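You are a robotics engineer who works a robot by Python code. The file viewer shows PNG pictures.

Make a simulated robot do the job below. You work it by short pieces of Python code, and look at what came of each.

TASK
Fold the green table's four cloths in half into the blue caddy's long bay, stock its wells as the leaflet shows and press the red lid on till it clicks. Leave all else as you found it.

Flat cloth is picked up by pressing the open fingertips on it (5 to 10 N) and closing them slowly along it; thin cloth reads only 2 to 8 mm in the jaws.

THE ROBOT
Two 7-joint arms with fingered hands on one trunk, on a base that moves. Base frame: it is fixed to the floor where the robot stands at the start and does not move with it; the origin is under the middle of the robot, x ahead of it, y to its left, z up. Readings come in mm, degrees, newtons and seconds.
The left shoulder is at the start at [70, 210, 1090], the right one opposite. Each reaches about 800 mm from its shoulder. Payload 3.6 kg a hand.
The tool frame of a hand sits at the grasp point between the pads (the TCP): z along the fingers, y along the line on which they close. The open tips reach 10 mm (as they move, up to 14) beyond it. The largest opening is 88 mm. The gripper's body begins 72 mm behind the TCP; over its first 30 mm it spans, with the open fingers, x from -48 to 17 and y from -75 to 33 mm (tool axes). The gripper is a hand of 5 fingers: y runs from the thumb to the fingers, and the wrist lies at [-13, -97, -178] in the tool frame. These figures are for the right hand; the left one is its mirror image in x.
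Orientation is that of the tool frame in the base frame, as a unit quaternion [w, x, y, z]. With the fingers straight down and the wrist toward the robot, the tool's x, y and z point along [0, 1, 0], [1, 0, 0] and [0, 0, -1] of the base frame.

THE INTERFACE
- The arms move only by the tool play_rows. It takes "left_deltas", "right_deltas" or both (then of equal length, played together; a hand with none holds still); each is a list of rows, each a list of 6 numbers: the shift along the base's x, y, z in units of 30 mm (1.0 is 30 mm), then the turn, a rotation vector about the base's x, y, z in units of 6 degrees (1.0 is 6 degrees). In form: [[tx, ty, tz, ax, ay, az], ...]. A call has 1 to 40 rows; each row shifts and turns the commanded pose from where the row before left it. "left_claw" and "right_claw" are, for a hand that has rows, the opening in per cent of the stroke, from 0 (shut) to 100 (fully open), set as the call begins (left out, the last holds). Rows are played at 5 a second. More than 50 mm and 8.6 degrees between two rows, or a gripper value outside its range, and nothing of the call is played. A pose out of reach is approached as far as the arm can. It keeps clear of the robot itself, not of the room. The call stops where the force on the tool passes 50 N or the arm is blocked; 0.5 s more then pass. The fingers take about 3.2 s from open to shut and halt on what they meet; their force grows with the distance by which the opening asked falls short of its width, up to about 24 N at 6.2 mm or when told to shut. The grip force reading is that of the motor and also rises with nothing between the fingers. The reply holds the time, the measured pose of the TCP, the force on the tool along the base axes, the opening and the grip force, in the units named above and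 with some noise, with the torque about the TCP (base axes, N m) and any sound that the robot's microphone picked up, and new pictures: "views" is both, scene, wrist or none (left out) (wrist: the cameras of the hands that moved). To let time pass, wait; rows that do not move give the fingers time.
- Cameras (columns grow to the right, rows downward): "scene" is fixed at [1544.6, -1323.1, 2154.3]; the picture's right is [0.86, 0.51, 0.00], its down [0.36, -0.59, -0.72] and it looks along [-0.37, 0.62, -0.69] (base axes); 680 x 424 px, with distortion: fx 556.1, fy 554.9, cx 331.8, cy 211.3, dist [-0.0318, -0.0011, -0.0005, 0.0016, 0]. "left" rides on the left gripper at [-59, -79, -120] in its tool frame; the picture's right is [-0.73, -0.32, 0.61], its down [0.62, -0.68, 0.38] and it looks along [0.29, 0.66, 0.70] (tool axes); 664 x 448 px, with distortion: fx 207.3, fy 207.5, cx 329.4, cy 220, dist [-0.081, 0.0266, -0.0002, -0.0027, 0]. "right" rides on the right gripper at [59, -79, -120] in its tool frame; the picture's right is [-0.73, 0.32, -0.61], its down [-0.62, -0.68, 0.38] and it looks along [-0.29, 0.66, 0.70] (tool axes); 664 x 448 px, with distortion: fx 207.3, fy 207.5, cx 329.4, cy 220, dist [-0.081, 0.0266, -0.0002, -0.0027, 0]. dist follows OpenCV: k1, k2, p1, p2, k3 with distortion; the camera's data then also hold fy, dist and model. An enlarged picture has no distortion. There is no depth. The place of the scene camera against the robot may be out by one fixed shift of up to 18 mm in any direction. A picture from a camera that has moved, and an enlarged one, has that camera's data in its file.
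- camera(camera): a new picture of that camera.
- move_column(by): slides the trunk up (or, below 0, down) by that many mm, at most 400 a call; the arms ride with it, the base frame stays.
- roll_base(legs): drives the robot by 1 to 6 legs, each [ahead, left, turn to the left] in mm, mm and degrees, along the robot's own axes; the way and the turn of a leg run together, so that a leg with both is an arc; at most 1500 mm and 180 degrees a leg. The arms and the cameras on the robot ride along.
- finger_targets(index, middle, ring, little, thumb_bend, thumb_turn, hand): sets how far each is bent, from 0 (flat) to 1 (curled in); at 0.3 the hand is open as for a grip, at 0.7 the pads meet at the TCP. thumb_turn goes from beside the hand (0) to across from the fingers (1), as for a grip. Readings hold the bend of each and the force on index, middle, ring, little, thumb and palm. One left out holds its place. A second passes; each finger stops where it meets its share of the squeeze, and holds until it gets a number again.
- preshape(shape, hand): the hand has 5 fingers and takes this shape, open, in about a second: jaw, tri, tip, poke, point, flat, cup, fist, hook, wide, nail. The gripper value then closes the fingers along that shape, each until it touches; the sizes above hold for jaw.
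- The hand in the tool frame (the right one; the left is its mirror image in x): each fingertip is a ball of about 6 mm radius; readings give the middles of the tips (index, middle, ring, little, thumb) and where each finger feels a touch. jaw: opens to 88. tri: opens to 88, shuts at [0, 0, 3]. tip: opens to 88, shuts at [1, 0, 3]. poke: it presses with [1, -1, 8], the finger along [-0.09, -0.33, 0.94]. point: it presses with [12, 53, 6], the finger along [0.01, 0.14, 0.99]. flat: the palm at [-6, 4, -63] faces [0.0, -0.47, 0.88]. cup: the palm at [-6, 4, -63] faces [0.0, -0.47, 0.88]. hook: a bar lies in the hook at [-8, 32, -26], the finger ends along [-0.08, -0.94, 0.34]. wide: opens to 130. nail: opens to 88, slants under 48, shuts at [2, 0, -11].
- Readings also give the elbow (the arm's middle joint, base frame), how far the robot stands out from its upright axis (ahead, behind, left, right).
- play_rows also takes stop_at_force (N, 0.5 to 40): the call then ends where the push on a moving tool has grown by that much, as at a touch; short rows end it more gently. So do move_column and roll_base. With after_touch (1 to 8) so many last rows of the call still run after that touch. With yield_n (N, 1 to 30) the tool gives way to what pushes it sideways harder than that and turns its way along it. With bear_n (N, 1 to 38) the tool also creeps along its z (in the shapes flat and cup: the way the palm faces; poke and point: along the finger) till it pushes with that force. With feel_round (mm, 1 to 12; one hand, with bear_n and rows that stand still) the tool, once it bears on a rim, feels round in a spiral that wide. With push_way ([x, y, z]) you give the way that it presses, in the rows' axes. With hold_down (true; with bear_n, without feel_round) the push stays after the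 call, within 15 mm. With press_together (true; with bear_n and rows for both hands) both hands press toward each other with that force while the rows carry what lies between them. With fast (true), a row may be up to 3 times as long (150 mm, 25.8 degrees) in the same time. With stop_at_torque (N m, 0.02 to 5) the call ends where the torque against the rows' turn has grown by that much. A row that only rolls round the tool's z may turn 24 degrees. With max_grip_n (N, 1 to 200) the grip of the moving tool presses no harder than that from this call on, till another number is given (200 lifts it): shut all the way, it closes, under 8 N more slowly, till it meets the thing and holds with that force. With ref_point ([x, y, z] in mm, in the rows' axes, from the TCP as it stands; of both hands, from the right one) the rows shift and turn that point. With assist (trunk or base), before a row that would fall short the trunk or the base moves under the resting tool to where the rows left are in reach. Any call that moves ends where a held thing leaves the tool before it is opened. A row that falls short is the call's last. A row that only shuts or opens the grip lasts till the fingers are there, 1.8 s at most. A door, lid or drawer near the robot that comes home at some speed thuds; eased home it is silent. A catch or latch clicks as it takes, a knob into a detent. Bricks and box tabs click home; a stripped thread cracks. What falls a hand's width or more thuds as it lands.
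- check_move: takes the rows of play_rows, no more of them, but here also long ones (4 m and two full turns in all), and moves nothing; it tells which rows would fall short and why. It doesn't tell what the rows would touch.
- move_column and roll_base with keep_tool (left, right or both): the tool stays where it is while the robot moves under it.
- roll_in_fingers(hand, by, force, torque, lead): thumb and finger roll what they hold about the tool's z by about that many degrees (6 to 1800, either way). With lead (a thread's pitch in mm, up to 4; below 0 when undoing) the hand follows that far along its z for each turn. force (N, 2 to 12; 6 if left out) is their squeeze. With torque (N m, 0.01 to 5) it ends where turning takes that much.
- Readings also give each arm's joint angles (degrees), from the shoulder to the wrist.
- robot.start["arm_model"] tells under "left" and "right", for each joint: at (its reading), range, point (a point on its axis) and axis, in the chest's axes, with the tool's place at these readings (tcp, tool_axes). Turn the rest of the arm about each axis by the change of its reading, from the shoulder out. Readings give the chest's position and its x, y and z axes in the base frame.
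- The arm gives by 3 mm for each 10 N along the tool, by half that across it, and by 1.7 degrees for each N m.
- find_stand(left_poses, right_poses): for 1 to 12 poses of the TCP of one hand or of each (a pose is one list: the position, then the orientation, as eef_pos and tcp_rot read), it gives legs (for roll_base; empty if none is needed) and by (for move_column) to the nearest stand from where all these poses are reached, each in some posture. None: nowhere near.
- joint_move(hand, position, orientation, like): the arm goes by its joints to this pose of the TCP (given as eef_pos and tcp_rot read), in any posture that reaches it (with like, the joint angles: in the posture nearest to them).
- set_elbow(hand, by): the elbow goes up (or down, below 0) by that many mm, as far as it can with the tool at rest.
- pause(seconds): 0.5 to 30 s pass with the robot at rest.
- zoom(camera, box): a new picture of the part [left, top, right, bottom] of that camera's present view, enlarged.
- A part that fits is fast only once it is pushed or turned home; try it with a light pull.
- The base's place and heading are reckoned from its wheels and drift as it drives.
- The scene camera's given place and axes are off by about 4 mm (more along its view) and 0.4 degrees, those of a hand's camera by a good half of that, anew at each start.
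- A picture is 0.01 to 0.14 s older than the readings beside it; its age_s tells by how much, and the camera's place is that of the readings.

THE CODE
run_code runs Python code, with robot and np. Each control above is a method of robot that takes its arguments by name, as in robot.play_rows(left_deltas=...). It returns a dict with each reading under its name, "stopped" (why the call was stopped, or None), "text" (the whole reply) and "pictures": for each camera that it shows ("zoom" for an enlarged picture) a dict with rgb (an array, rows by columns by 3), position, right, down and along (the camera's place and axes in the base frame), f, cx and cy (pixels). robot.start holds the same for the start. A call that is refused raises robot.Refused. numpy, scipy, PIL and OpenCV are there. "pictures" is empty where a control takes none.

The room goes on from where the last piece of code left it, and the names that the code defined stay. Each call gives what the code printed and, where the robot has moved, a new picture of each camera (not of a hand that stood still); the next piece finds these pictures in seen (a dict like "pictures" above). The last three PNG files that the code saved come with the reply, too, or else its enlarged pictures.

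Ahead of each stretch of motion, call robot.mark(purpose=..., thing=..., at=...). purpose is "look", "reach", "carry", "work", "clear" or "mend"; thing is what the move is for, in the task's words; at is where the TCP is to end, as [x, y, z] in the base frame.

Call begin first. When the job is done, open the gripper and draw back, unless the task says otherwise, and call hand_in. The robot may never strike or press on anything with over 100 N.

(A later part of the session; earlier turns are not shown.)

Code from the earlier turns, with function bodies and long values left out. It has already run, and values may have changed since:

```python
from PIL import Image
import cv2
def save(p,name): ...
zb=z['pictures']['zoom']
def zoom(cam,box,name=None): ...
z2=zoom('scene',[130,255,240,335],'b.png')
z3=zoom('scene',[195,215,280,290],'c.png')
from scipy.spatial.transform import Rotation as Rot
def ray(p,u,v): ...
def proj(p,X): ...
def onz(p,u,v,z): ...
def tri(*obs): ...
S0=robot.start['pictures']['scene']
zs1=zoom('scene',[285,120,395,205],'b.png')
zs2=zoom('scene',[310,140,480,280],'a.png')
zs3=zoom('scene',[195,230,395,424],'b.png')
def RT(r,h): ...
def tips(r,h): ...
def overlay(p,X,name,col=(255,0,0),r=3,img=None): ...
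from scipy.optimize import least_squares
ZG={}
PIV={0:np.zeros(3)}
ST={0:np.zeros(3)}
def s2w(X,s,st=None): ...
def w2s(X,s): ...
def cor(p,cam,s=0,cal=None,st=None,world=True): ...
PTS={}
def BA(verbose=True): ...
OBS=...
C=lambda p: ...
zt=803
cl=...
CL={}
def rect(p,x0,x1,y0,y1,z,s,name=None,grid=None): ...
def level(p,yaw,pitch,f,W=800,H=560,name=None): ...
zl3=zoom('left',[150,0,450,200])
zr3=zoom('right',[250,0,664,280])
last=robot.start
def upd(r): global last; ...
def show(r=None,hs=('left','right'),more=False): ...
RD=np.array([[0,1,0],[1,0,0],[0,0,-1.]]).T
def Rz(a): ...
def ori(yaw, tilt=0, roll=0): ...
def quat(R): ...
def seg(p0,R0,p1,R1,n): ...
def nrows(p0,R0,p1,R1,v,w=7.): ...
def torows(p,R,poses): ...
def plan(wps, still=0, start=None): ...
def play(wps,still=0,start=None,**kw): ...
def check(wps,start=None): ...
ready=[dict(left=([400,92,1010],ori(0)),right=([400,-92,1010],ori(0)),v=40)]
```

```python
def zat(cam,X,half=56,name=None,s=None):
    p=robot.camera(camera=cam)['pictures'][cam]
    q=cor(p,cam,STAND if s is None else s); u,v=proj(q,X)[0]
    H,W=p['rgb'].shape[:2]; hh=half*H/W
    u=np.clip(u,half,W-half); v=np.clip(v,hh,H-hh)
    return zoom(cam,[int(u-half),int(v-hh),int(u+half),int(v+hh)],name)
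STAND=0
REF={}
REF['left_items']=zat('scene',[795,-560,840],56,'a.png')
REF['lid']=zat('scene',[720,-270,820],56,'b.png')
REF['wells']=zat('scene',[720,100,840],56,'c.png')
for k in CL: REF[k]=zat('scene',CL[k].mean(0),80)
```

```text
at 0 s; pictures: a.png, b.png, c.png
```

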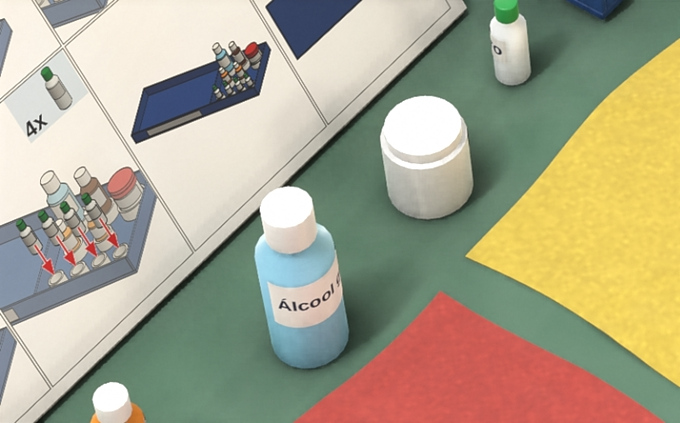

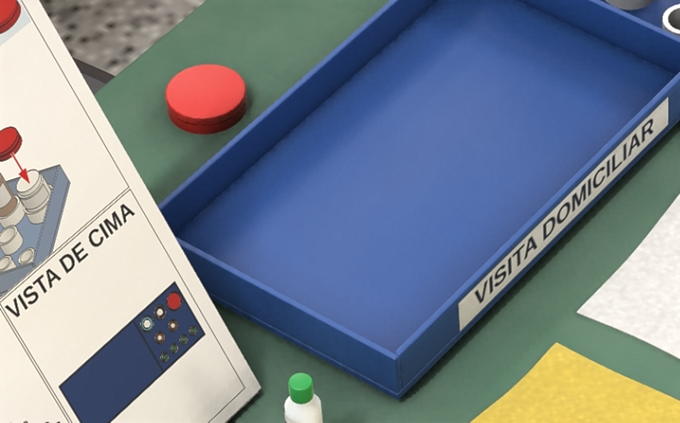

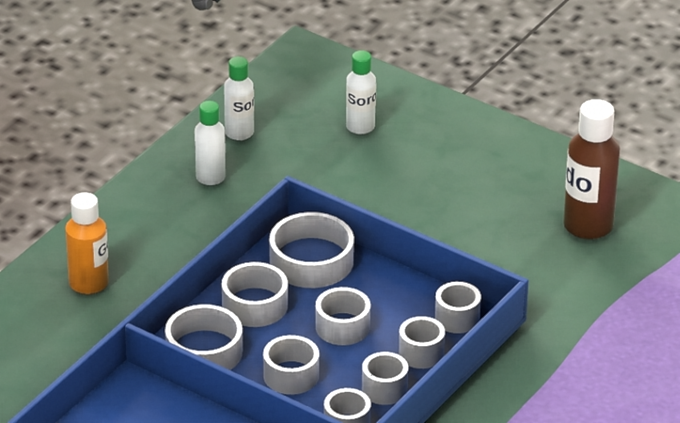

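```python
robot.mark(purpose='reach',thing='purple cloth',at=[400,92,1010])
r=play(ready,left_claw=72,right_claw=72); show(more=True); print(r['stands out'])
```

```text
t 4.5 stopped None base [6.0, -0.7, 0.1] chest z 1090.0
  left [398.2, 93.6, 1010.5] [-0.001, 0.708, 0.706, 0.002] F [0.0, 0.2, -0.3] open 61.6 gf 0.0 ff [0.1, 0.0, 0.1, 0.0, 0.0, 0.0]
    joints [140.4, 38.0, -117.3, 137.8, 82.8, -69.6, 98.4] elbow [245.0, 379.0, 1280.0] T [0.0, -0.03, 0.0] tips [[-4.7, 37.8, 3.0], [8.4, 36.5, 3.0], [23.3, 37.8, 0.0], [36.1, 38.8, -11.7], [0.0, -38.0, 2.1]]
  right [399.4, -91.5, 1011.7] [0.001, 0.707, 0.707, 0.0] F [0.0, -0.5, -0.8] open 61.6 gf 0.0 ff [0.0, 0.1, 0.1, 0.0, 0.0, 0.0]
    joints [-35.8, 144.1, 59.0, 137.4, 84.0, -66.0, 99.0] elbow [236.0, -370.0, 1295.0] T [0.07, -0.04, 0.05] tips [[5.1, 38.1, 3.0], [-9.0, 36.6, 3.4], [-23.5, 38.3, -0.1], [-36.4, 39.5, -12.2], [0.7, -38.3, 2.1]]
[460.0, 270.0, 450.0, 440.0]
at 5 s; pictures: scene, right, left
```

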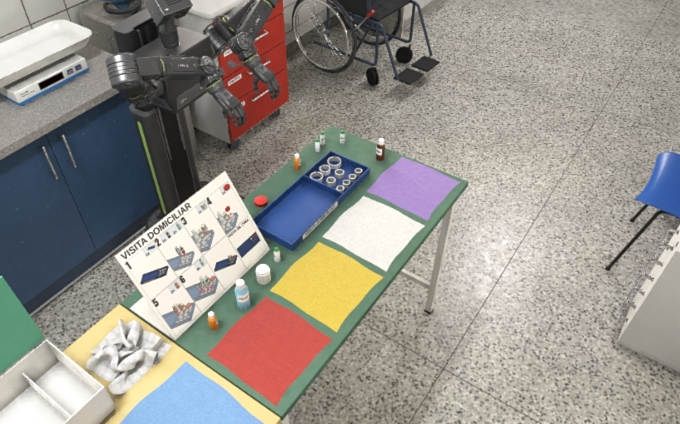

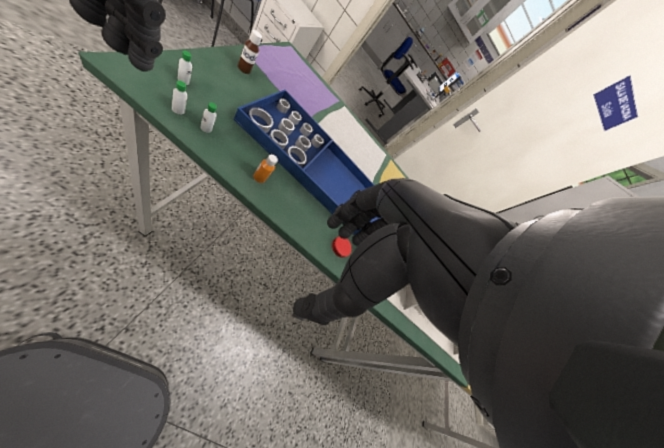

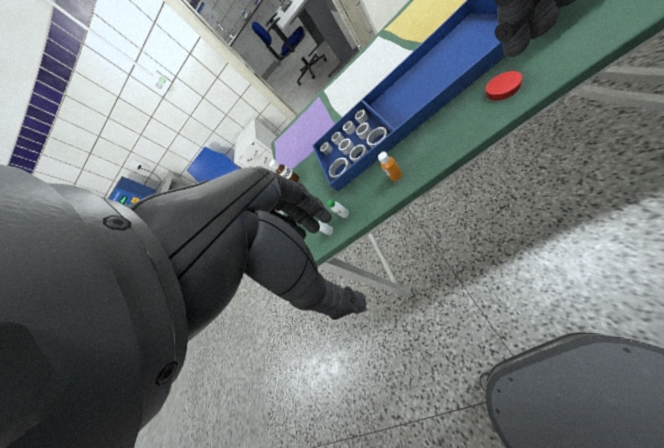

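```python
R1=seen['right'];L1=seen['left']
zr4=zoom('right',[160,30,360,190],'a.png')
zl4=zoom('left',[300,90,420,200],'b.png')
zl5=zoom('left',[380,0,560,120],'c.png')
for z in (0,100,200): print(z,[onz(R1,u,v,z) for u,v in [(0,352),(60,338),(110,345),(160,372),(168,400),(150,445)]],[onz(L1,u,v,z) for u,v in [(660,345),(600,335),(550,342),(495,368),(488,400),(505,445)]])
```

```text
0 [array([151.1, 242. ,   0. ]), array([203.1, 175. ,   0. ]), array([226.3,  52.6,   0. ]), array([ 210.4, -143.4,    0. ]), array([ 150.3, -228.4,    0. ]), array([  46.1, -264.9,    0. ])] [array([ 151.7, -262. ,    0. ]), array([ 196.6, -188. ,    0. ]), array([220.4, -65.7,   0. ]), array([214.6, 144. ,   0. ]), array([143.5, 235. ,   0. ]), array([ 39.4, 272.9,   0. ])]
100 [array([166. , 217.8, 100. ]), array([213.5, 156.8, 100. ]), array([234.6,  45.2, 100. ]), array([ 220.1, -133.5,  100. ]), array([ 165.4, -210.9,  100. ]), array([  70.4, -244.2,  100. ])] [array([ 166.4, -235.8,  100. ]), array([ 207.4, -168.3,  100. ]), array([229.1, -56.9, 100. ]), array([223.8, 134.3, 100. ]), array([159. , 217.3, 100. ]), array([ 64.1, 251.8, 100. ])]
200 [array([181. , 193.7, 200. ]), array([223.8, 138.6, 200. ]), array([242.9,  37.8, 200. ]), array([ 229.8, -123.5,  200. ]), array([ 180.4, -193.5,  200. ]), array([  94.6, -223.5,  200. ])] [array([ 181.2, -209.6,  200. ]), array([ 218.1, -148.7,  200. ]), array([237.8, -48.1, 200. ]), array([233. , 124.5, 200. ]), array([174.5, 199.5, 200. ]), array([ 88.8, 230.7, 200. ])]
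at 5 s; pictures: a.png, b.png, c.png
```

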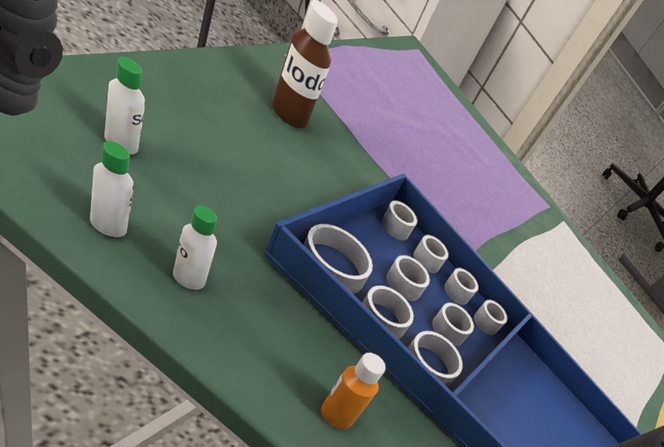

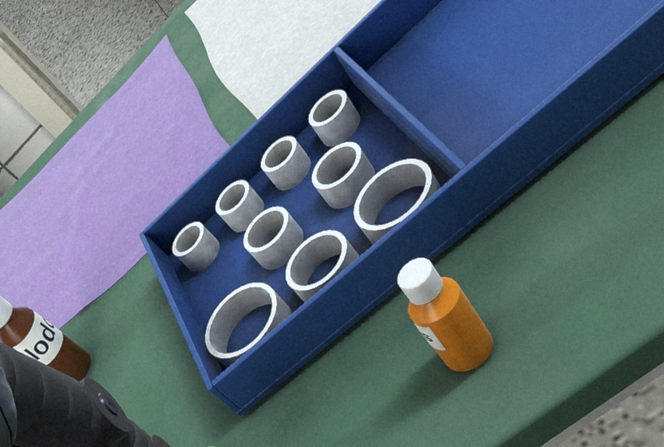

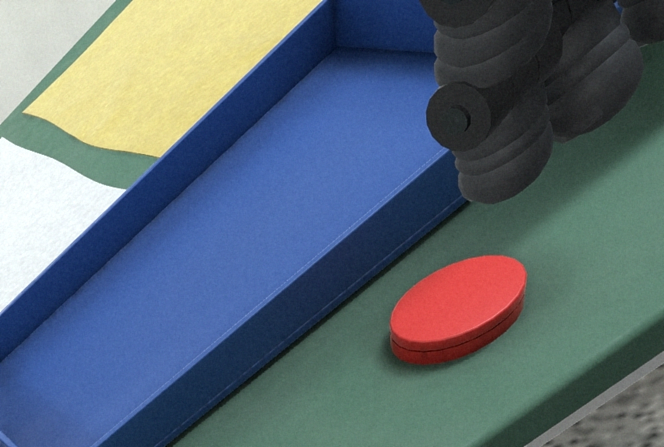

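```python
def add(p,cam,s,d,sig=1.2):
    for k,(u,v) in d.items(): OBS.append((p,cam,s,k,u,v,sig))
add(zr4,'right',0,{'jarW':(339,251),'brW':(390,306),'alW':(437,354),'orA':(411,269),'orB':(456,318),'s1':(403,213),'s2':(434,247),'s3':(464,280),'s4':(494,312),'cNL':(278,223),'cFL':(404,175),'dF':(531,316),'dN':(456,393),'orTop':(373,363),'salA':(206,213),'salB':(116,149),'salC':(130,64),'pFR':(550,208),'wFL':(564,222),'pFL':(421,49)})
add(zl4,'left',0,{'jarW':(241,321),'brW':(316,260),'alW':(393,194),'orA':(266,229),'orB':(337,164),'s1':(187,238),'s2':(232,196),'s3':(279,153),'s4':(328,107),'cNL':(210,389),'cFL':(141,234),'dF':(336,46),'dN':(462,170),'orTop':(415,273),'pFR':(167,35),'wFL':(185,12)})
add(zl5,'left',0,{'lid':(458,299),'yFL':(22,112)})
add(zs1,'scene',0,{'salC':(352,55)}); add(zs2,'scene',0,{'pFL':(536,127)}); add(zs3,'scene',0,{'yFL':(532,102)})
ZG.update(salC='sal',pFL='table',yFL='table')
g=BA()
for k,v in PTS.items(): print(k,v)
def twist(p0,p1):
    th=np.radians(p1[2]-p0[2]); d=Rz(-p0[2])[:2,:2]@(np.array(p1[:2])-np.array(p0[:2]))
    V=np.eye(2) if abs(th)<1e-6 else np.array([[np.sin(th),-(1-np.cos(th))],[1-np.cos(th),np.sin(th)]])/th
    a=np.linalg.solve(V,d); return [float(a[0]),float(a[1]),float(p1[2]-p0[2])]
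print(twist([6,0,0],[700,790,-90]),twist([700,790,-90],[1580,150,-183.6]))
```

```text
{'scene': [0.39, 7.61, 1.28, -0.22, -0.08, 0.14], 'left': [0.02, 1.77, 1.96, -0.24, 0.15, -0.02], 'right': [1.2, -0.22, -3.24, -0.14, 0.21, -0.05]} {0: [0.0, 0.0, 0.0]} {'rim': np.float64(836.2), 'sal': np.float64(858.8), 'table': np.float64(802.3), 'well': np.float64(828.0)} rms 0.71
bad [('cNR', 'scene', [-3.2, 1.7]), ('dN', 'right', [-3.1, 0.0])]
alW [696.8 -23.9 828. ]
brW [701.1  28.7 827.8]
cFL [848.1 105.9 836.4]
cFR [ 818.1 -355.9  836. ]
cNL [671.6 117.9 836.3]
cNR [ 639. -345.  836.]
dF [833.7 -65.8 837.2]
dN [662.1 -52.6 837.3]
jarW [708.1  83.8 827.7]
lid [ 589.5 -223.9  812.9]
orA [758.2  38.9 827.9]
orB [754.2 -16.4 828.1]
orTop [596.6   2.1 867.2]
pFR [1132.9   -5.7  802.2]
s1 [814.3  81.7 828. ]
s2 [811.9  41.7 828.2]
s3 [809.    1.8 828. ]
s4 [806.3 -38.  828. ]
salA [605.6 130.8 858.8]
salB [596.5 180.7 858.7]
tNL [564.3 303.9 802.3]
wFL [1136.3  -32.1  802.4]
pFL [1155.5  240.9  802.6]
salC [661.1 227.1 858.9]
yFL [1117.3 -304.1  802.3]
[-75.3982236861551, 1165.5308744818135, -90.0] [-227.89112805024527, 1197.755765307603, -93.6]
at 5 s; pictures: none, as the robot has not moved
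```

```python
robot.mark(purpose='reach',thing='purple cloth',at=[1017,128,900])
lg=twist([6,0,0.1],[700,790,-90])
r=upd(robot.roll_base(legs=[[lg[0]*0.4,lg[1]*0.4,lg[2]*0.4]])); show(); print(r['text'][:300])
```

```text
t 7.6 stopped None base [113.8, 459.6, -35.5] chest z 1090.0
  left [494.8, 299.6, 1010.7] [0.0, 0.89, 0.456, 0.002] F [-0.5, 0.1, 0.3] open 61.6 gf 0.0 ff [0.0, 0.1, 0.1, 0.0, 0.0, 0.0]
  right [387.6, 148.9, 1011.7] [0.001, 0.89, 0.456, 0.0] F [-0.2, 0.2, -1.2] open 61.6 gf 0.1 ff [0.0, 0.0, 0.0, 0.1, 0.0, 0.1]
time_s: 7.6
left_eef_pos: [494.8, 299.6, 1010.7]
left_tcp_rot: [0.0, 0.89, 0.456, 0.002]
left_force: [-0.5, 0.1, 0.3]
left_ft_torque: [0.01, -0.04, 0.02]
left_opening: 61.6
left_gripper_force: 0.0
left_shape: jaw
left_bend: [0.41, 0.41, 0.41, 0.41, 0.43, 0.99]
left_finger forces: [0.0, 0.1, 0.1, 0.0
at 8 s; pictures: scene, right, left
```

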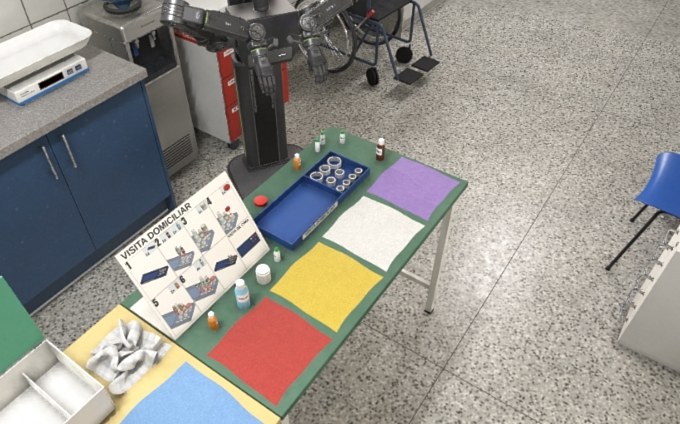

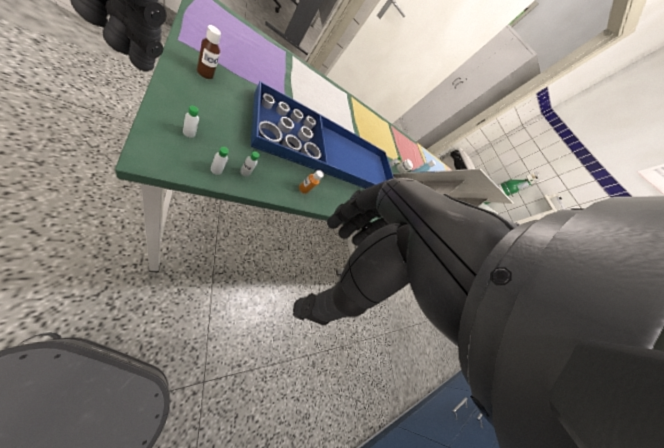

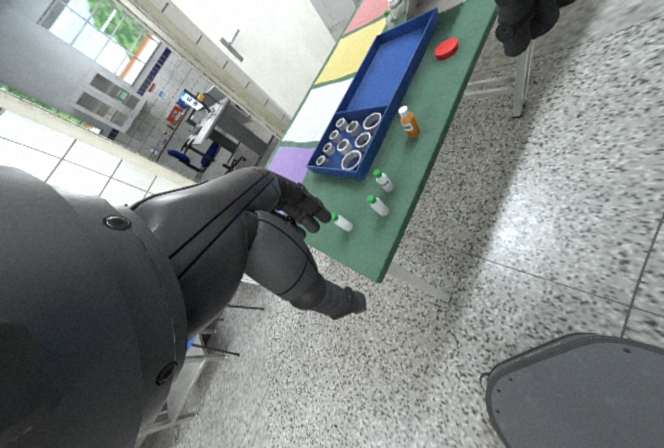

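```python
TO=np.array([1178.5,257.5,0]); TH=176.4
def T2W(a,l,z=0): return TO+Rz(TH)@np.array([a,l,0.])+[0,0,z]
def W2T(X): return (np.asarray(X,float)-TO)@Rz(TH)
b=last['robot x, y, heading']; s1=T2W(-275,310)
legs=[twist(b,[700,790,-90]),twist([700,790,-90],[1580,150,-183.6]),twist([1580,150,-183.6],[s1[0],s1[1],-183.6])]
print(legs,s1)
r=upd(robot.roll_base(legs=legs)); show()
```

```text
[[-26.306149115360913, 698.4587836092818, -54.5], [-227.89112805024527, 1197.755765307603, -93.6], [132.45771231335223, 227.9225202849801, 0.0]] [1433.5  -69.2    0. ]
t 19.2 stopped None base [1448.2, -87.7, 175.7] chest z 1090.0
  left [1044.7, -147.9, 1010.2] [-0.001, -0.679, 0.734, -0.001] F [0.6, -0.1, -0.1] open 61.6 gf 0.0 ff [0.0, 0.1, 0.0, 0.0, 0.0, 0.0]
  right [1057.8, 36.5, 1011.5] [0.0, -0.68, 0.733, 0.001] F [0.4, -0.1, -0.5] open 61.6 gf 0.0 ff [0.1, 0.1, 0.0, 0.1, 0.0, 0.0]
at 19 s; pictures: scene, right, left
```

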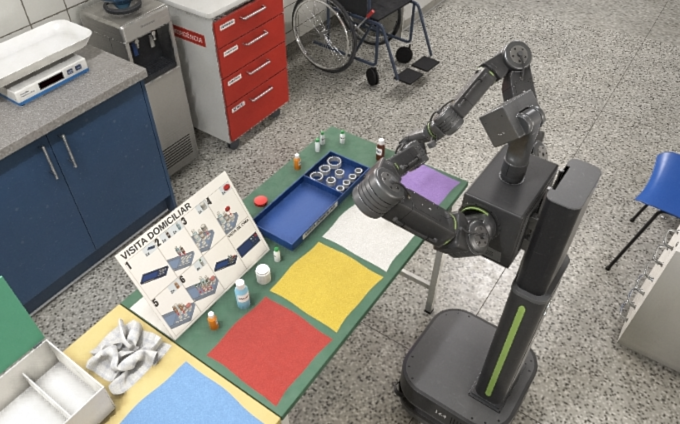

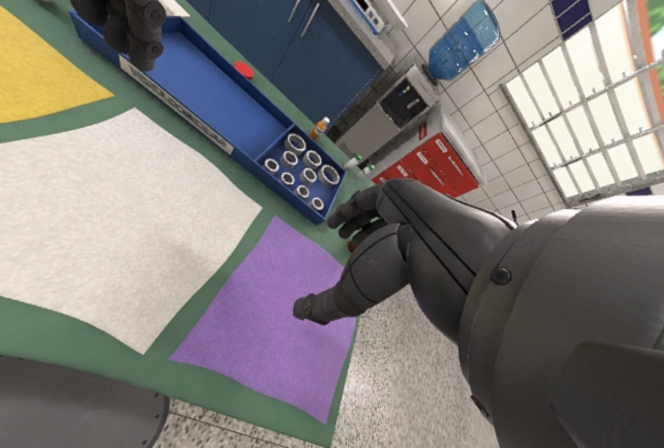

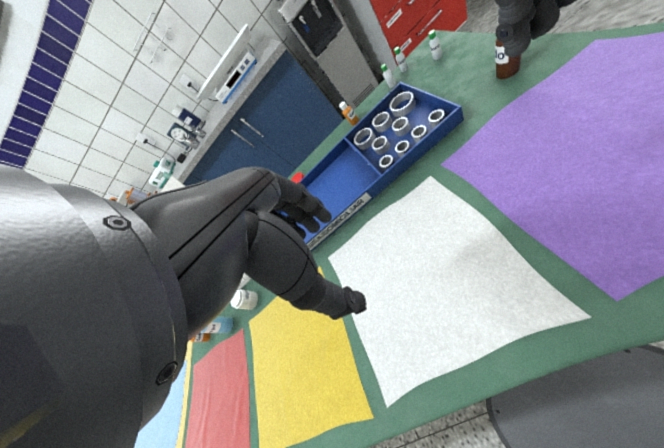

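```python
R2=seen['right'];L2=seen['left']
STAND=1; PIV[1]=np.array([1448.2,-87.7,0]); ST[1]=np.zeros(3)
zr5=zoom('right',[220,100,390,230],'a.png')
zl6=zoom('left',[330,20,530,190],'b.png')
zr6=zoom('right',[60,0,280,140],'c.png')
for n in ['jarW','s1','s4','alW','cFL']: print(n,proj(cor(zr5,'right',1),PTS[n]),proj(cor(zl6,'left',1),PTS[n]))
```

```text
jarW [[426.5 242.3]] [[235.9 211.8]]
s1 [[383.7 331.7]] [[319.3 245.3]]
s4 [[237.3 202.6]] [[192.2 361. ]]
alW [[319.4 134.2]] [[140.8 301.5]]
cFL [[404.7 383.9]] [[380.8 220.8]]
at 19 s; pictures: a.png, b.png, c.png
```

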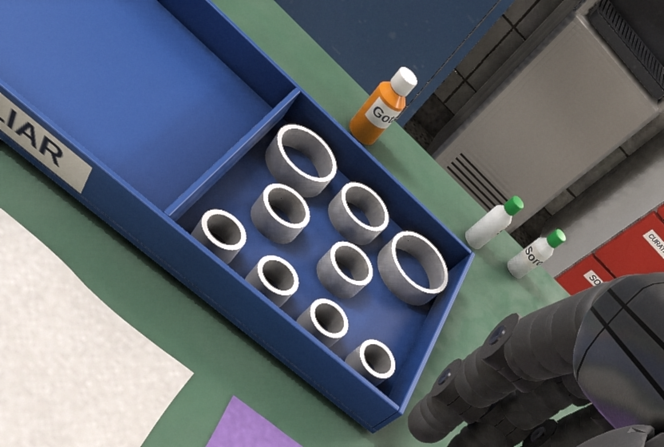

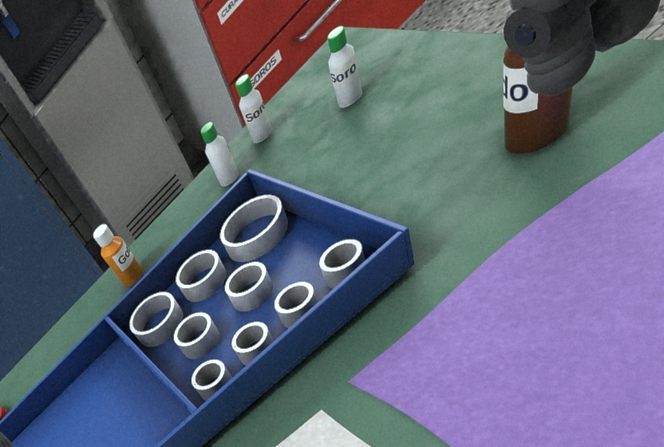

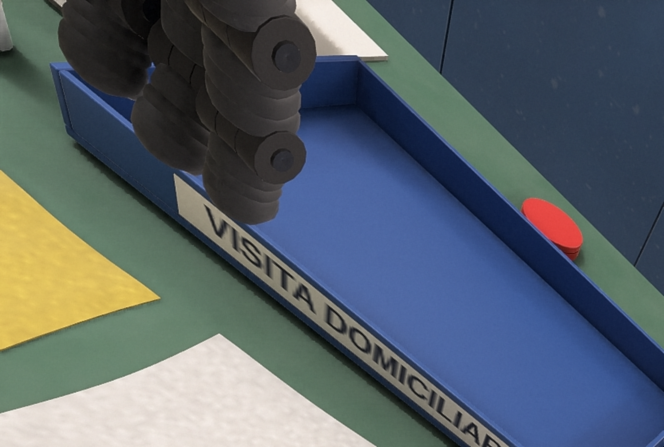

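```python
add(zr5,'right',1,{'jarW':(418,262),'brW':(365,207),'alW':(307,153),'orA':(351,263),'orB':(286,206),'s1':(377,359),'s2':(329,318),'s3':(277,275),'s4':(223,230),'cNL':(473,252),'dN':(299,90),'dF':(167,214),'orTop':(407,75),'salA':(518,201),'salB':(560,235),'wNL':(194,373),'pNR':(234,395)})
add(zl6,'left',1,{'jarW':(252,221),'brW':(198,269),'alW':(152,313),'orA':(246,280),'orB':(193,329),'s1':(341,257),'s2':(294,298),'s3':(250,338),'s4':(208,375),'cNL':(248,171),'cFL':(407,229),'dN':(107,318),'orTop':(101,231),'salA':(207,127),'salB':(241,79),'salC':(336,32),'wNL':(322,409),'pNR':(348,381)})
add(zr6,'right',1,{'lid':(552,224),'wNR':(219,333),'yNL':(160,299),'cFR':(53,65),'cNR':(358,57)})
add(zs2,'scene',0,{'wNL':(245,169),'pNR':(253,156),'wNR':(120,291),'pNL':(359,51),'wFR':(314,397)}); add(zs3,'scene',0,{'yNL':(394,26),'yNR':(287,131),'yFR':(431,222)})
add(R2,'right',1,{'pFR':(170,359),'wFL':(144,354),'pFL':(328,426)},0.8)
add(L2,'left',1,{'pFR':(617,300),'wFL':(591,318),'wFR':(387,407),'yFL':(374,418),'wNR':(328,257),'pNL':(595,41)},0.8)
for n in 'wNL pNR wNR pNL wFR yNL yNR yFR'.split(): ZG[n]='table'
OBS[:]=[o for o in OBS if not(o[3]=='cNR' and o[1]=='scene')]; add(REF['lid'],'scene',0,{'cNR':(160,207),'cFR':(398,356),'lid':(206,92)})
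g=BA()
for k,v in PTS.items(): print(k,v,W2T(v))
```

```text
{'scene': [-6.57, 8.49, 4.72, -0.19, 0.09, 0.12], 'left': [-0.5, 0.23, 0.75, -0.23, 0.33, -0.12], 'right': [-0.83, -2.54, -2.12, -0.28, 0.4, 0.21]} {0: [0.0, 0.0, 0.0], 1: [-25.15, -13.54, -0.92]} {'rim': np.float64(838.6), 'sal': np.float64(860.7), 'table': np.float64(803.9), 'well': np.float64(829.0)} rms 1.1
bad [('cNR', 'right', [0.0, -7.4]), ('orB', 'right', [2.6, 1.1]), ('s3', 'right', [2.5, 0.9]), ('lid', 'right', [-1.1, -2.7]), ('cNR', 'right', [-0.2, 3.1]), ('cNR', 'scene', [-3.0, 8.4])]
alW [697.4 -25.6 829. ] [462.4 312.8 829. ]
brW [701.6  27.2 828.8] [461.5 259.8 828.8]
cFL [847.4 103.8 838.3] [320.8 174.1 838.3]
cFR [ 815.4 -358.1  838.2] [323.8 637.2 838.2]
cNL [670.8 116.  838.6] [497.8 173.1 838.6]
cNR [ 643.9 -341.5  839.5] [495.9 631.4 839.5]
dF [833.  -66.9 838.8] [324.5 345.4 838.8]
dN [662.5 -54.3 838.7] [495.4 343.6 838.7]
jarW [709.   82.2 828.4] [457.5 204.4 828.4]
lid [ 589.8 -225.5  815.2] [557.2 519.  815.2]
orA [758.5  37.  828.9] [405.3 246.4 828.9]
orB [754.8 -18.  829.2] [405.6 301.5 829.2]
orTop [597.    0.5 868.6] [564.2 293.  868.6]
pFR [1130.9   -7.5  803.8] [ 30.9 267.4 803.8]
s1 [814.6  79.8 829. ] [352.1 200.2 829. ]
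s2 [812.   39.9 829.3] [352.1 240.2 829.3]
s3 [809.3  -0.1 829.1] [352.3 280.3 829.1]
s4 [806.5 -39.7 829.2] [352.6 320.  829.2]
salA [605.5 129.4 860.7] [563.8 163.9 860.7]
salB [596.5 179.1 860.6] [575.9 114.8 860.6]
tNL [564.4 301.9 803.8] [615.6  -5.7 803.8]
wFL [1133.6  -33.6  804. ] [ 26.5 293.4 804. ]
pFL [1154.8  239.4  804.2] [ 22.6  19.5 804.2]
salC [661.4 225.  860.8] [514.1  64.9 860.8]
yFL [1115.1 -305.9  804. ] [ 27.9 566.3 804. ]
pNL [903.7 262.6 803.9] [274.6  12.2 803.9]
pNR [881.5  17.1 803.8] [281.3 258.6 803.8]
wFR [1112.3 -280.8  803.9] [ 32.3 541.4 803.9]
wNL [884.1  -7.7 803.8] [277.1 283.2 803.8]
wNR [ 862.  -254.3  803.8] [283.8 530.7 803.8]
yFR [1093.8 -554.2  803.9] [ 33.6 815.4 803.9]
yNL [ 865.8 -278.   803.8] [278.5 554.1 803.8]
yNR [ 844.5 -528.4  803.9] [284.  805.3 803.9]
at 19 s; pictures: none, as the robot has not moved
```

```python
OBS[:]=[o for o in OBS if not(o[3]=='cNR' and o[1]=='scene')]
g=BA()
def P(a,l,z): return w2s(T2W(a,l,z),STAND)
def O(yaw=0,tilt=0,roll=0): return ori(TH-ST[STAND][2]+yaw,tilt,roll)
def TT(X): return W2T(s2w(X,STAND))
def where(h,r=None):
    R,t=RT(r or last,h); Q=Rz(-(TH-ST[STAND][2]))@R@RD.T; e=Rot.from_matrix(Q).as_euler('ZXY',degrees=True)
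    return TT(t),np.array([e[0],-e[2],e[1]])
def base_T():
    b=last['robot x, y, heading']; return TT([b[0],b[1],0])[:2],(b[2]+ST[STAND][2]-TH+180)%360-180
print('base',base_T(),where('left'),where('right'))
def cloth(k):
    Q=np.array([W2T(PTS[k+n]) for n in('FL','FR','NR','NL')])[:,:2]
    d=(Q[2]-Q[1])+(Q[3]-Q[0]); return Q.mean(0),np.degrees(np.arctan2(d[1],d[0]))
def two(a,l,z,yaw=0,tilt=0,sp=92,**kw):
    e=np.array([-np.sin(np.radians(yaw)),np.cos(np.radians(yaw))])*sp
    return dict(left=(P(a+e[0],l+e[1],z),O(yaw,tilt)),right=(P(a-e[0],l-e[1],z),O(yaw,tilt)),**kw)
for k in 'pwy': print(k,cloth(k))
c,yw=cloth('p')
for n in 'cNR cFR dN dF'.split(): print(n,W2T(PTS[n]))
seq=[two(*c,850,yw,v=60),two(*c,812,yw,v=60),two(*c,980,yw,v=60),two(470,488,960,0,25,v=60),two(470,488,915,0,30,v=60),two(390,488,850,0,35,v=60),two(300,488,900,0,25,v=60)]
check(seq);
```

```text
{'scene': [-4.29, 8.64, 6.26, -0.18, 0.01, 0.14], 'left': [-0.08, 0.09, 0.49, -0.22, 0.34, -0.13], 'right': [-0.36, -1.46, -1.96, -0.22, 0.37, 0.26]} {0: [0.0, 0.0, 0.0], 1: [-25.61, -14.35, -0.9]} {'rim': np.float64(838.2), 'sal': np.float64(860.7), 'table': np.float64(804.1), 'well': np.float64(829.0)} rms 0.86
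bad [('orB', 'right', [2.6, 1.0]), ('s3', 'right', [2.5, 1.0]), ('pFL', 'right', [-2.6, 0.3])]
base (array([-266.2,  343.5]), np.float64(-1.59892311083874)) (array([ 134. ,  422.7, 1010.2]), array([-1.8, -0. ,  0.2])) (array([ 129.6,  237.8, 1011.5]), array([-1.6,  0.1, -0.1]))
p (array([152.6, 139.9]), np.float64(-1.824061178865441))
w (array([155. , 412.5]), np.float64(-2.3489859693396316))
y (array([156.1, 685.4]), np.float64(-2.5211435497171224))
cNR [502.3 637.  838. ]
cFR [323.7 637.7 838.3]
dN [495.6 344.1 838.8]
dF [324.6 345.9 838.9]
right hand would fall short: row 14, 15, 16, 17, 18, 19, 20, 21, 22 (row 14: joint 1, 2 at its end (1 is at the shoulder); short by 41.0 mm and 3.0 degrees; the last pose is in reach with the trunk moved by 50.0 mm; with assist the robot looks for a place from which the rows are in reach)
left fingertips at the last pose, as now bent (base frame): [[837.0, -290.0, 914.0], [837.0, -304.0, 914.0], [837.0, -318.0, 917.0], [841.0, -331.0, 928.0], [906.0, -298.0, 883.0]]
right fingertips at the last pose, as now bent (base frame): [[846.0, -117.0, 913.0], [847.0, -103.0, 913.0], [848.0, -89.0, 916.0], [853.0, -76.0, 927.0], [915.0, -115.0, 882.0]]
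at 19 s; pictures: scene
```

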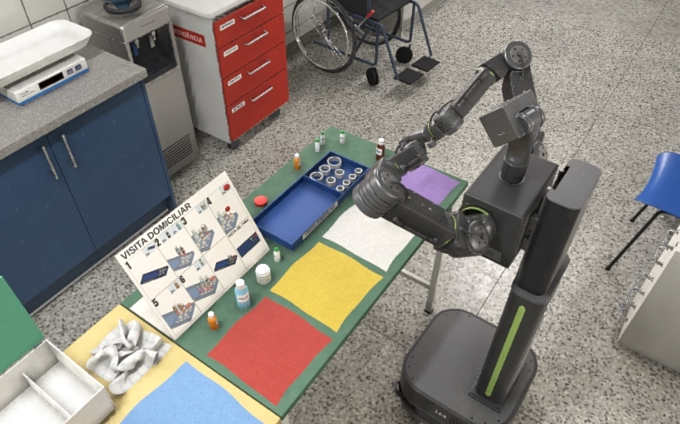

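```python
AM=robot.start['arm_model']
def fk(h,q,pts=False):
    m=AM[h]; R=np.eye(3); t=np.zeros(3); PP=[];AX=[]
    for i in range(7):
        a=np.array(m['axis'][i]);a/=np.linalg.norm(a);p=np.array(m['point'][i])
        PP.append(R@p+t);AX.append(R@a)
        Ri=Rot.from_rotvec(a*np.radians(q[i]-m['at'][i])).as_matrix()
        t=R@(p-Ri@p)+t; R=R@Ri
    T=np.array(m['tool_axes']).T
    out=(R@np.array(m['tcp'])+t,R@T)
    return out+(np.array(PP),np.array(AX)) if pts else out
def chest(r=None):
    r=r or last; return np.array(r['chest position']),np.array(r['chest axes']).T
for h in('left','right'):
    p,R=fk(h,last[h+'_joint angles']); c0,CR=chest(); print(CR@p+c0,last[h+'_eef_pos'])
def ik(h,p,R,q0,ch=None,wq=0.02):
    c0,CR=ch or chest(); pl=CR.T@(p-c0); Rl=CR.T@R; rg=np.array(AM[h]['range']); q0=np.array(q0,float)
    def f(q):
        a,B=fk(h,q); return np.r_[a-pl,np.degrees(Rot.from_matrix(B@Rl.T).as_rotvec())*4,(q-q0)*wq]
    s=least_squares(f,np.clip(q0,rg[:,0]+2.1,rg[:,1]-2.1),bounds=(rg[:,0]+2,rg[:,1]-2),max_nfev=60)
    return s.x,np.linalg.norm(s.fun[:6])
for w in seq:
    print([ (lambda x:(x[0].round().tolist(),round(x[1],1)))(ik(h,*w[h],[90,45,-85,105,60,-55,65])) for h in('left','right')], ik('right',*w['right'],last['right_joint angles'])[0])
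qa=np.array(last['right_joint angles']); qb=ik('right',*two(*c,900,yw)['right'],[70,80,-70,105,90,-55,30])[0]; print(qb)
c0,CR=chest()
for s in np.linspace(0,1,9): print(TT(CR@fk('right',qa+(qb-qa)*s)[0]+c0))
```

```text
[1046.6 -149.2 1011. ] [1044.7, -147.9, 1010.2]
[1059.8   35.4 1012.3] [1057.8, 36.5, 1011.5]
[([103.0, -1.0, -112.0, 108.0, 60.0, -79.0, 117.0], np.float64(0.0)), ([81.0, 83.0, -95.0, 136.0, 45.0, -62.0, 66.0], np.float64(0.0))] [-49.6 103.2  31.7 136.1  44.5 -54.7  74.3]
[([97.0, -2.0, -114.0, 106.0, 54.0, -79.0, 118.0], np.float64(0.0)), ([76.0, 81.0, -98.0, 134.0, 38.0, -58.0, 70.0], np.float64(0.0))] [-56.9 106.7  30.  133.7  34.9 -50.7  82.5]
[([121.0, 2.0, -103.0, 108.0, 79.0, -79.0, 107.0], np.float64(0.0)), ([96.0, 82.0, -81.0, 136.0, 71.0, -78.0, 55.0], np.float64(0.0))] [-36.1  99.9  48.3 135.8  73.4 -70.7  57.7]
[([89.0, 45.0, -90.0, 78.0, 41.0, -44.0, 57.0], np.float64(0.0)), ([91.0, -5.0, -96.0, 48.0, 37.0, -54.0, 73.0], np.float64(0.0))] [-64.  145.   59.8 103.   32.8 -36.3 100.8]
[([80.0, 45.0, -87.0, 80.0, 24.0, -39.0, 69.0], np.float64(0.0)), ([86.0, -4.0, -98.0, 51.0, 24.0, -53.0, 83.0], np.float64(0.0))] [-64.  145.   54.8 105.1  22.3 -35.9 110.1]
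[([65.0, 55.0, -84.0, 100.0, -3.0, -46.0, 89.0], np.float64(0.0)), ([77.0, 5.0, -100.0, 76.0, 4.0, -69.0, 98.0], np.float64(0.0))] [-64.  145.   48.7 115.   11.8 -42.7 121.1]
[([77.0, 68.0, -89.0, 123.0, 19.0, -58.0, 80.0], np.float64(0.0)), ([99.0, 7.0, -112.0, 100.0, 31.0, -79.0, 109.0], np.float64(0.0))] [-64.  145.   57.1 123.1  28.2 -51.5 112.3]
[ 68.8  83.4 -70.8 137.5  55.8 -69.6  59.6]
[ 127.6  238.9 1012.3]
[ 155.2  146.9 1034.1]
[ 157.9   64.5 1046.2]
[ 147.     1.9 1040.3]
[ 134.6  -34.4 1017.2]
[129.1 -42.9 983.8]
[132.2 -26.6 949.4]
[140.7   7.1 920.6]
[149.7  48.  900. ]
at 19 s; pictures: none, as the robot has not moved
```

```python
w=two(*c,822,yw)
robot.mark(purpose='reach',thing='purple cloth',at=w['right'][0].round().tolist())
pr,Rr=two(*c,900,yw)['right']
r=upd(robot.joint_move(hand='right',position=pr.tolist(),orientation=quat(Rr),like=[69,83,-71,137,56,-70,60])); show(more=True)
check([two(*c,860,yw,v=40)]+seq[1:]);
```

```text
t 22.5 stopped None base [1448.2, -87.8, 175.7] chest z 1089.9
  left [1045.6, -146.5, 1010.8] [-0.002, -0.679, 0.734, -0.001] F [0.4, 0.4, 0.4] open 61.6 gf 0.0 ff [0.0, 0.0, 0.1, 0.1, 0.0, 0.1]
    joints [140.4, 37.9, -117.4, 137.6, 82.9, -69.5, 98.3] elbow [1178.0, -443.0, 1281.0] T [-0.07, 0.01, 0.04] tips [[-4.7, 37.8, 3.0], [8.4, 36.5, 3.0], [23.3, 37.8, 0.0], [36.1, 38.8, -11.7], [0.0, -38.0, 2.1]]
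  right [1046.6, 227.9, 900.0] [0.001, -0.679, 0.734, 0.001] F [-0.4, -0.3, -0.2] open 61.6 gf 0.1 ff [0.0, 0.0, 0.1, 0.1, 0.1, 0.1]
    joints [66.7, 83.0, -68.2, 137.9, 55.7, -70.6, 59.7] elbow [1355.0, 436.0, 1075.0] T [0.0, -0.02, -0.01] tips [[5.1, 38.1, 3.0], [-9.0, 36.6, 3.4], [-23.5, 38.3, -0.1], [-36.4, 39.5, -12.2], [0.7, -38.3, 2.1]]
every row is in reach
left fingertips at the last pose, as now bent (base frame): [[836.0, -291.0, 913.0], [837.0, -305.0, 913.0], [836.0, -319.0, 916.0], [840.0, -332.0, 927.0], [905.0, -299.0, 882.0]]
right fingertips at the last pose, as now bent (base frame): [[845.0, -118.0, 913.0], [846.0, -104.0, 913.0], [847.0, -90.0, 916.0], [852.0, -77.0, 927.0], [914.0, -116.0, 882.0]]
at 22 s; pictures: scene, right
```

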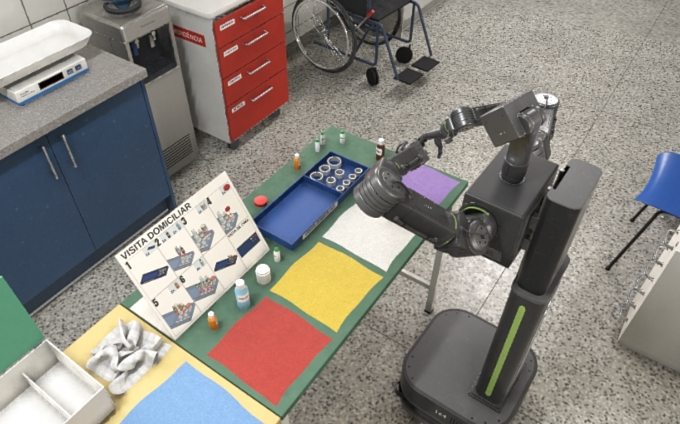

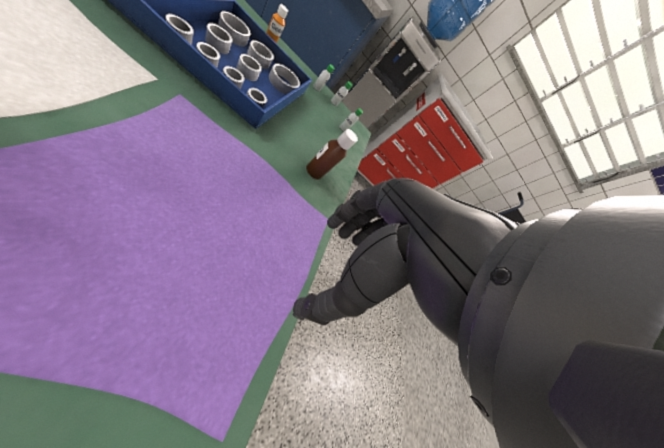

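```python
def rectT(p,a0,a1,l0,l1,z,s,name=None,grid=50,marks=()):
    # p corrected, in world; picture: ahead is up, left is left
    As=np.arange(a1,a0,-s);Ls=np.arange(l1,l0,-s);Lm,Am=np.meshgrid(Ls,As)
    W=TO+np.c_[Am.ravel(),Lm.ravel(),np.full(Am.size,z)]@Rz(TH).T
    uv=proj(p,W).astype('float32'); D=W-p['position']; uv[(D@p['along'])/np.linalg.norm(D,axis=1)<0.3]=-10
    im=cv2.remap(np.ascontiguousarray(p['rgb']).astype('uint8'),uv[:,0].reshape(Am.shape),uv[:,1].reshape(Am.shape),cv2.INTER_CUBIC)
    if grid:
        for x in np.arange(np.ceil(l0/grid)*grid,l1,grid):
            u=int(round((l1-x)/s)); im[::4,min(u,im.shape[1]-1)]=(0,255,255); cv2.putText(im,str(int(x)),(u+2,10),0,.35,(255,255,0),1)
        for y in np.arange(np.ceil(a0/grid)*grid,a1,grid):
            v=int(round((a1-y)/s)); im[min(v,im.shape[0]-1),::4]=(0,255,255); cv2.putText(im,str(int(y)),(2,v-2),0,.35,(255,255,0),1)
    for m in marks: cv2.circle(im,(int(round((l1-m[1])/s)),int(round((a1-m[0])/s))),max(2,int((m[3] if len(m)>3 else 6)/s)),(255,0,0),1,cv2.LINE_AA)
    if name: Image.fromarray(im).save(name)
    return im
def cam(h): return cor(robot.camera(camera=h)['pictures'][h],h,STAND)
def sbs(ims,name):
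    H=max(i.shape[0] for i in ims); Image.fromarray(np.hstack([np.pad(i,((0,H-i.shape[0]),(0,4),(0,0))) for i in ims])).save(name)
mk=[TT(x) for h in('left','right') for x in np.array(last[h+'_fingertips'])@w[h][1].T+w[h][0]]
sbs([rectT(cam('right'),0,320,-20,300,804,.7,marks=mk),rectT(cor(R2,'right',1),0,320,-20,300,804,.7,marks=mk),rectT(C(REF['p']),0,320,-20,300,804,.7,marks=mk)],'a.png')
```

```text
at 22 s; pictures: a.png
```

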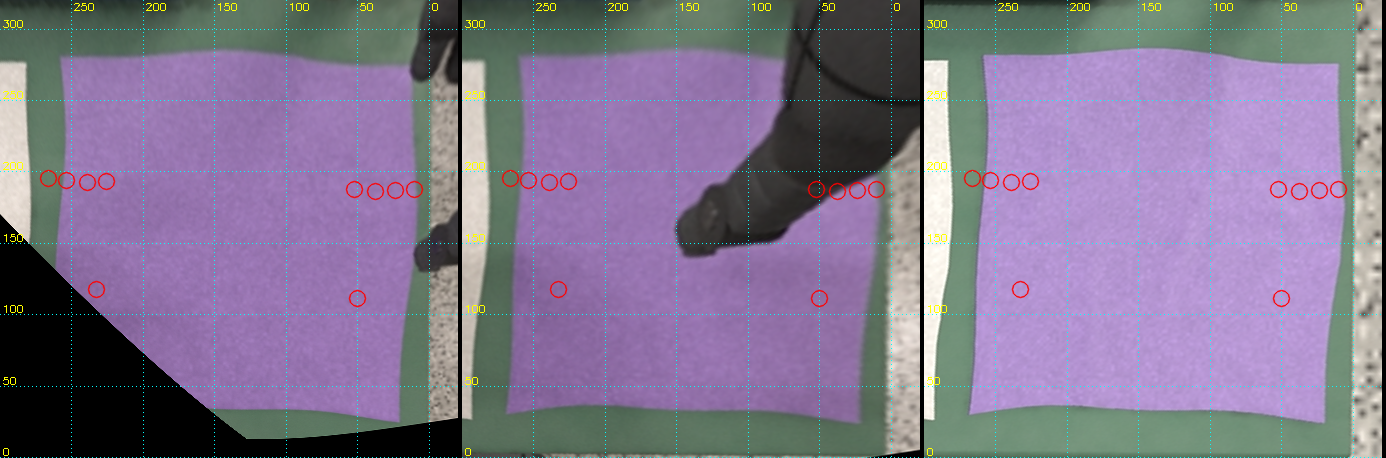

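```python
c=np.array([154.7,136.5])
r=play([two(*c,860,yw,v=40),two(*c,822,yw,v=14)]); show(); print(where('left'),where('right'))
robot.mark(purpose='work',thing='purple cloth',at=two(*c,812,yw)['right'][0].round().tolist())
Z=[[0.]*6]
r=upd(robot.play_rows(left_deltas=Z*5,right_deltas=Z*5,bear_n=7)); show(more=True); print(where('left'),where('right')); print(r['text'][-600:])
```

```text
t 25.9 stopped None base [1448.2, -87.8, 175.7] chest z 1090.7
  left [1030.3, 46.5, 822.0] [0.001, -0.679, 0.734, 0.001] F [0.3, 0.3, 0.2] open 61.6 gf 0.0 ff [0.0, 0.1, 0.0, 0.1, 0.0, 0.1]
  right [1044.9, 229.6, 821.9] [0.001, -0.679, 0.734, 0.0] F [0.5, 0.3, -0.1] open 61.6 gf 0.0 ff [0.1, 0.0, 0.0, 0.0, 0.0, 0.0]
(array([157.6, 229.2, 822. ]), array([-1.8,  0. , -0.2])) (array([151.6,  45.6, 821.9]), array([-1.8, -0.1, -0.1]))
t 27.4 stopped None base [1448.2, -87.8, 175.7] chest z 1090.7
  left [1029.9, 46.5, 811.1] [0.001, -0.679, 0.734, 0.001] F [0.4, 0.3, 0.2] open 61.6 gf 0.0 ff [0.1, 0.1, 0.0, 0.0, 0.0, 0.0]
    joints [97.1, -1.5, -114.6, 106.3, 53.8, -78.6, 118.2] elbow [1063.0, -231.0, 1116.0] T [-0.03, 0.04, 0.04] tips [[-4.7, 37.8, 3.0], [8.4, 36.5, 3.0], [23.3, 37.8, 0.0], [36.1, 38.8, -11.7], [0.0, -38.0, 2.1]]
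  right [1044.6, 229.8, 810.3] [0.001, -0.678, 0.735, 0.001] F [-0.2, -0.1, 1.3] open 61.6 gf 0.1 ff [0.0, 0.0, 0.0, 0.0, 0.0, 0.1]
    joints [55.6, 80.3, -76.1, 133.5, 37.5, -60.8, 66.6] elbow [1349.0, 433.0, 1052.0] T [0.01, 0.03, -0.01] tips [[5.1, 38.1, 3.0], [-9.0, 36.6, 3.4], [-23.5, 38.3, -0.1], [-36.4, 39.5, -12.2], [0.7, -38.3, 2.1]]
(array([158. , 229.2, 811.1]), array([-1.8,  0. , -0.2])) (array([151.9,  45.4, 810.3]), array([-1.9,  0. , -0.2]))
ertips: [[5.1, 38.1, 3.0], [-9.0, 36.6, 3.4], [-23.5, 38.3, -0.1], [-36.4, 39.5, -12.2], [0.7, -38.3, 2.1]]
right_joint angles: [55.6, 80.3, -76.1, 133.5, 37.5, -60.8, 66.6]
right_elbow: [1349.0, 433.0, 1052.0]
left joints allow a turn about the tool's z of: [80.0, -40.0]
right joints allow a turn about the tool's z of: [20.0, -170.0]
trunk travel left (down, up): [-626.0, 314.0]
robot x, y, heading: [1448.2, -87.8, 175.7]
stands out: [490.0, 270.0, 270.0, 580.0]
chest position: [1447.6, -82.2, 1090.7]
chest axes: [[-0.9972, 0.0747, -0.0023], [-0.0747, -0.9972, 0.0016], [-0.0022, 0.0017, 1.0]]
at 27 s; pictures: scene, right, left
```

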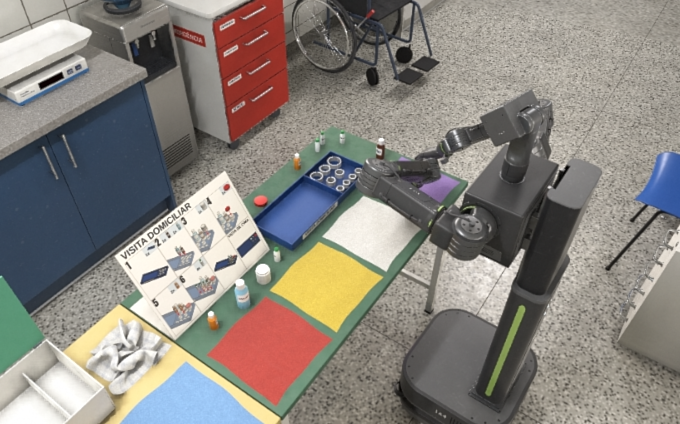

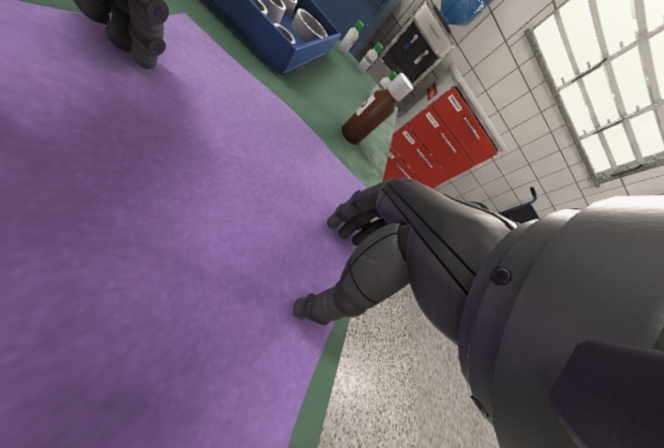

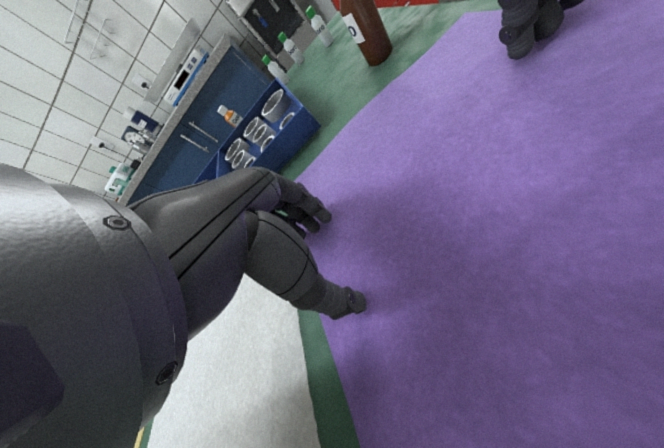

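```python
r=upd(robot.play_rows(left_deltas=Z*7,right_deltas=Z*7,bear_n=7)); show(more=True); print(where('left'),where('right')); print(r['text'][:200]); print([k for k in r if k not in robot.start], {k:r[k] for k in r if k not in robot.start})
```

```text
t 29.0 stopped None base [1448.2, -87.8, 175.7] chest z 1090.8
  left [1030.0, 46.7, 810.0] [-0.002, -0.679, 0.734, 0.003] F [0.1, -0.2, 6.8] open 61.9 gf 0.0 ff [0.0, 0.0, 0.0, 0.0, 0.0, 0.1]
    joints [96.8, -1.7, -114.8, 106.0, 53.3, -78.7, 118.3] elbow [1063.0, -230.0, 1115.0] T [-0.05, 0.2, 0.02] tips [[-4.7, 37.8, 3.0], [9.1, 38.4, 3.3], [23.3, 37.8, 0.0], [36.1, 38.8, -11.7], [0.0, -38.0, 2.1]]
  right [1044.7, 229.4, 809.5] [-0.004, -0.678, 0.735, 0.001] F [0.6, 1.4, 7.2] open 61.6 gf 0.0 ff [0.0, 0.1, 0.0, 0.1, 0.0, 0.0]
    joints [55.2, 80.3, -76.1, 133.3, 36.9, -60.1, 67.1] elbow [1349.0, 433.0, 1051.0] T [0.02, 0.2, -0.02] tips [[5.1, 38.1, 3.0], [-9.0, 36.6, 3.4], [-23.5, 38.3, -0.1], [-36.4, 39.5, -12.2], [0.1, -39.0, 2.2]]
(array([157.9, 229. , 810. ]), array([-1.8,  0.4, -0.1])) (array([151.8,  45.8, 809.5]), array([-1.9,  0.4,  0.3]))
time_s: 29.0
left_eef_pos: [1030.0, 46.7, 810.0]
left_tcp_rot: [-0.002, -0.679, 0.734, 0.003]
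left_force: [0.1, -0.2, 6.8]
left_mean force: [0.02, 0.1, 5.59]
left_ft_torque: [-0.05, 0.2, 0.02]
left_op
['left_mean force', 'right_mean force', "left joints allow a turn about the tool's z of", "right joints allow a turn about the tool's z of"] {'left_mean force': [0.02, 0.1, 5.59], 'right_mean force': [0.15, 0.79, 5.28], "left joints allow a turn about the tool's z of": [80.0, -40.0], "right joints allow a turn about the tool's z of": [20.0, -170.0]}
at 29 s; pictures: scene
```

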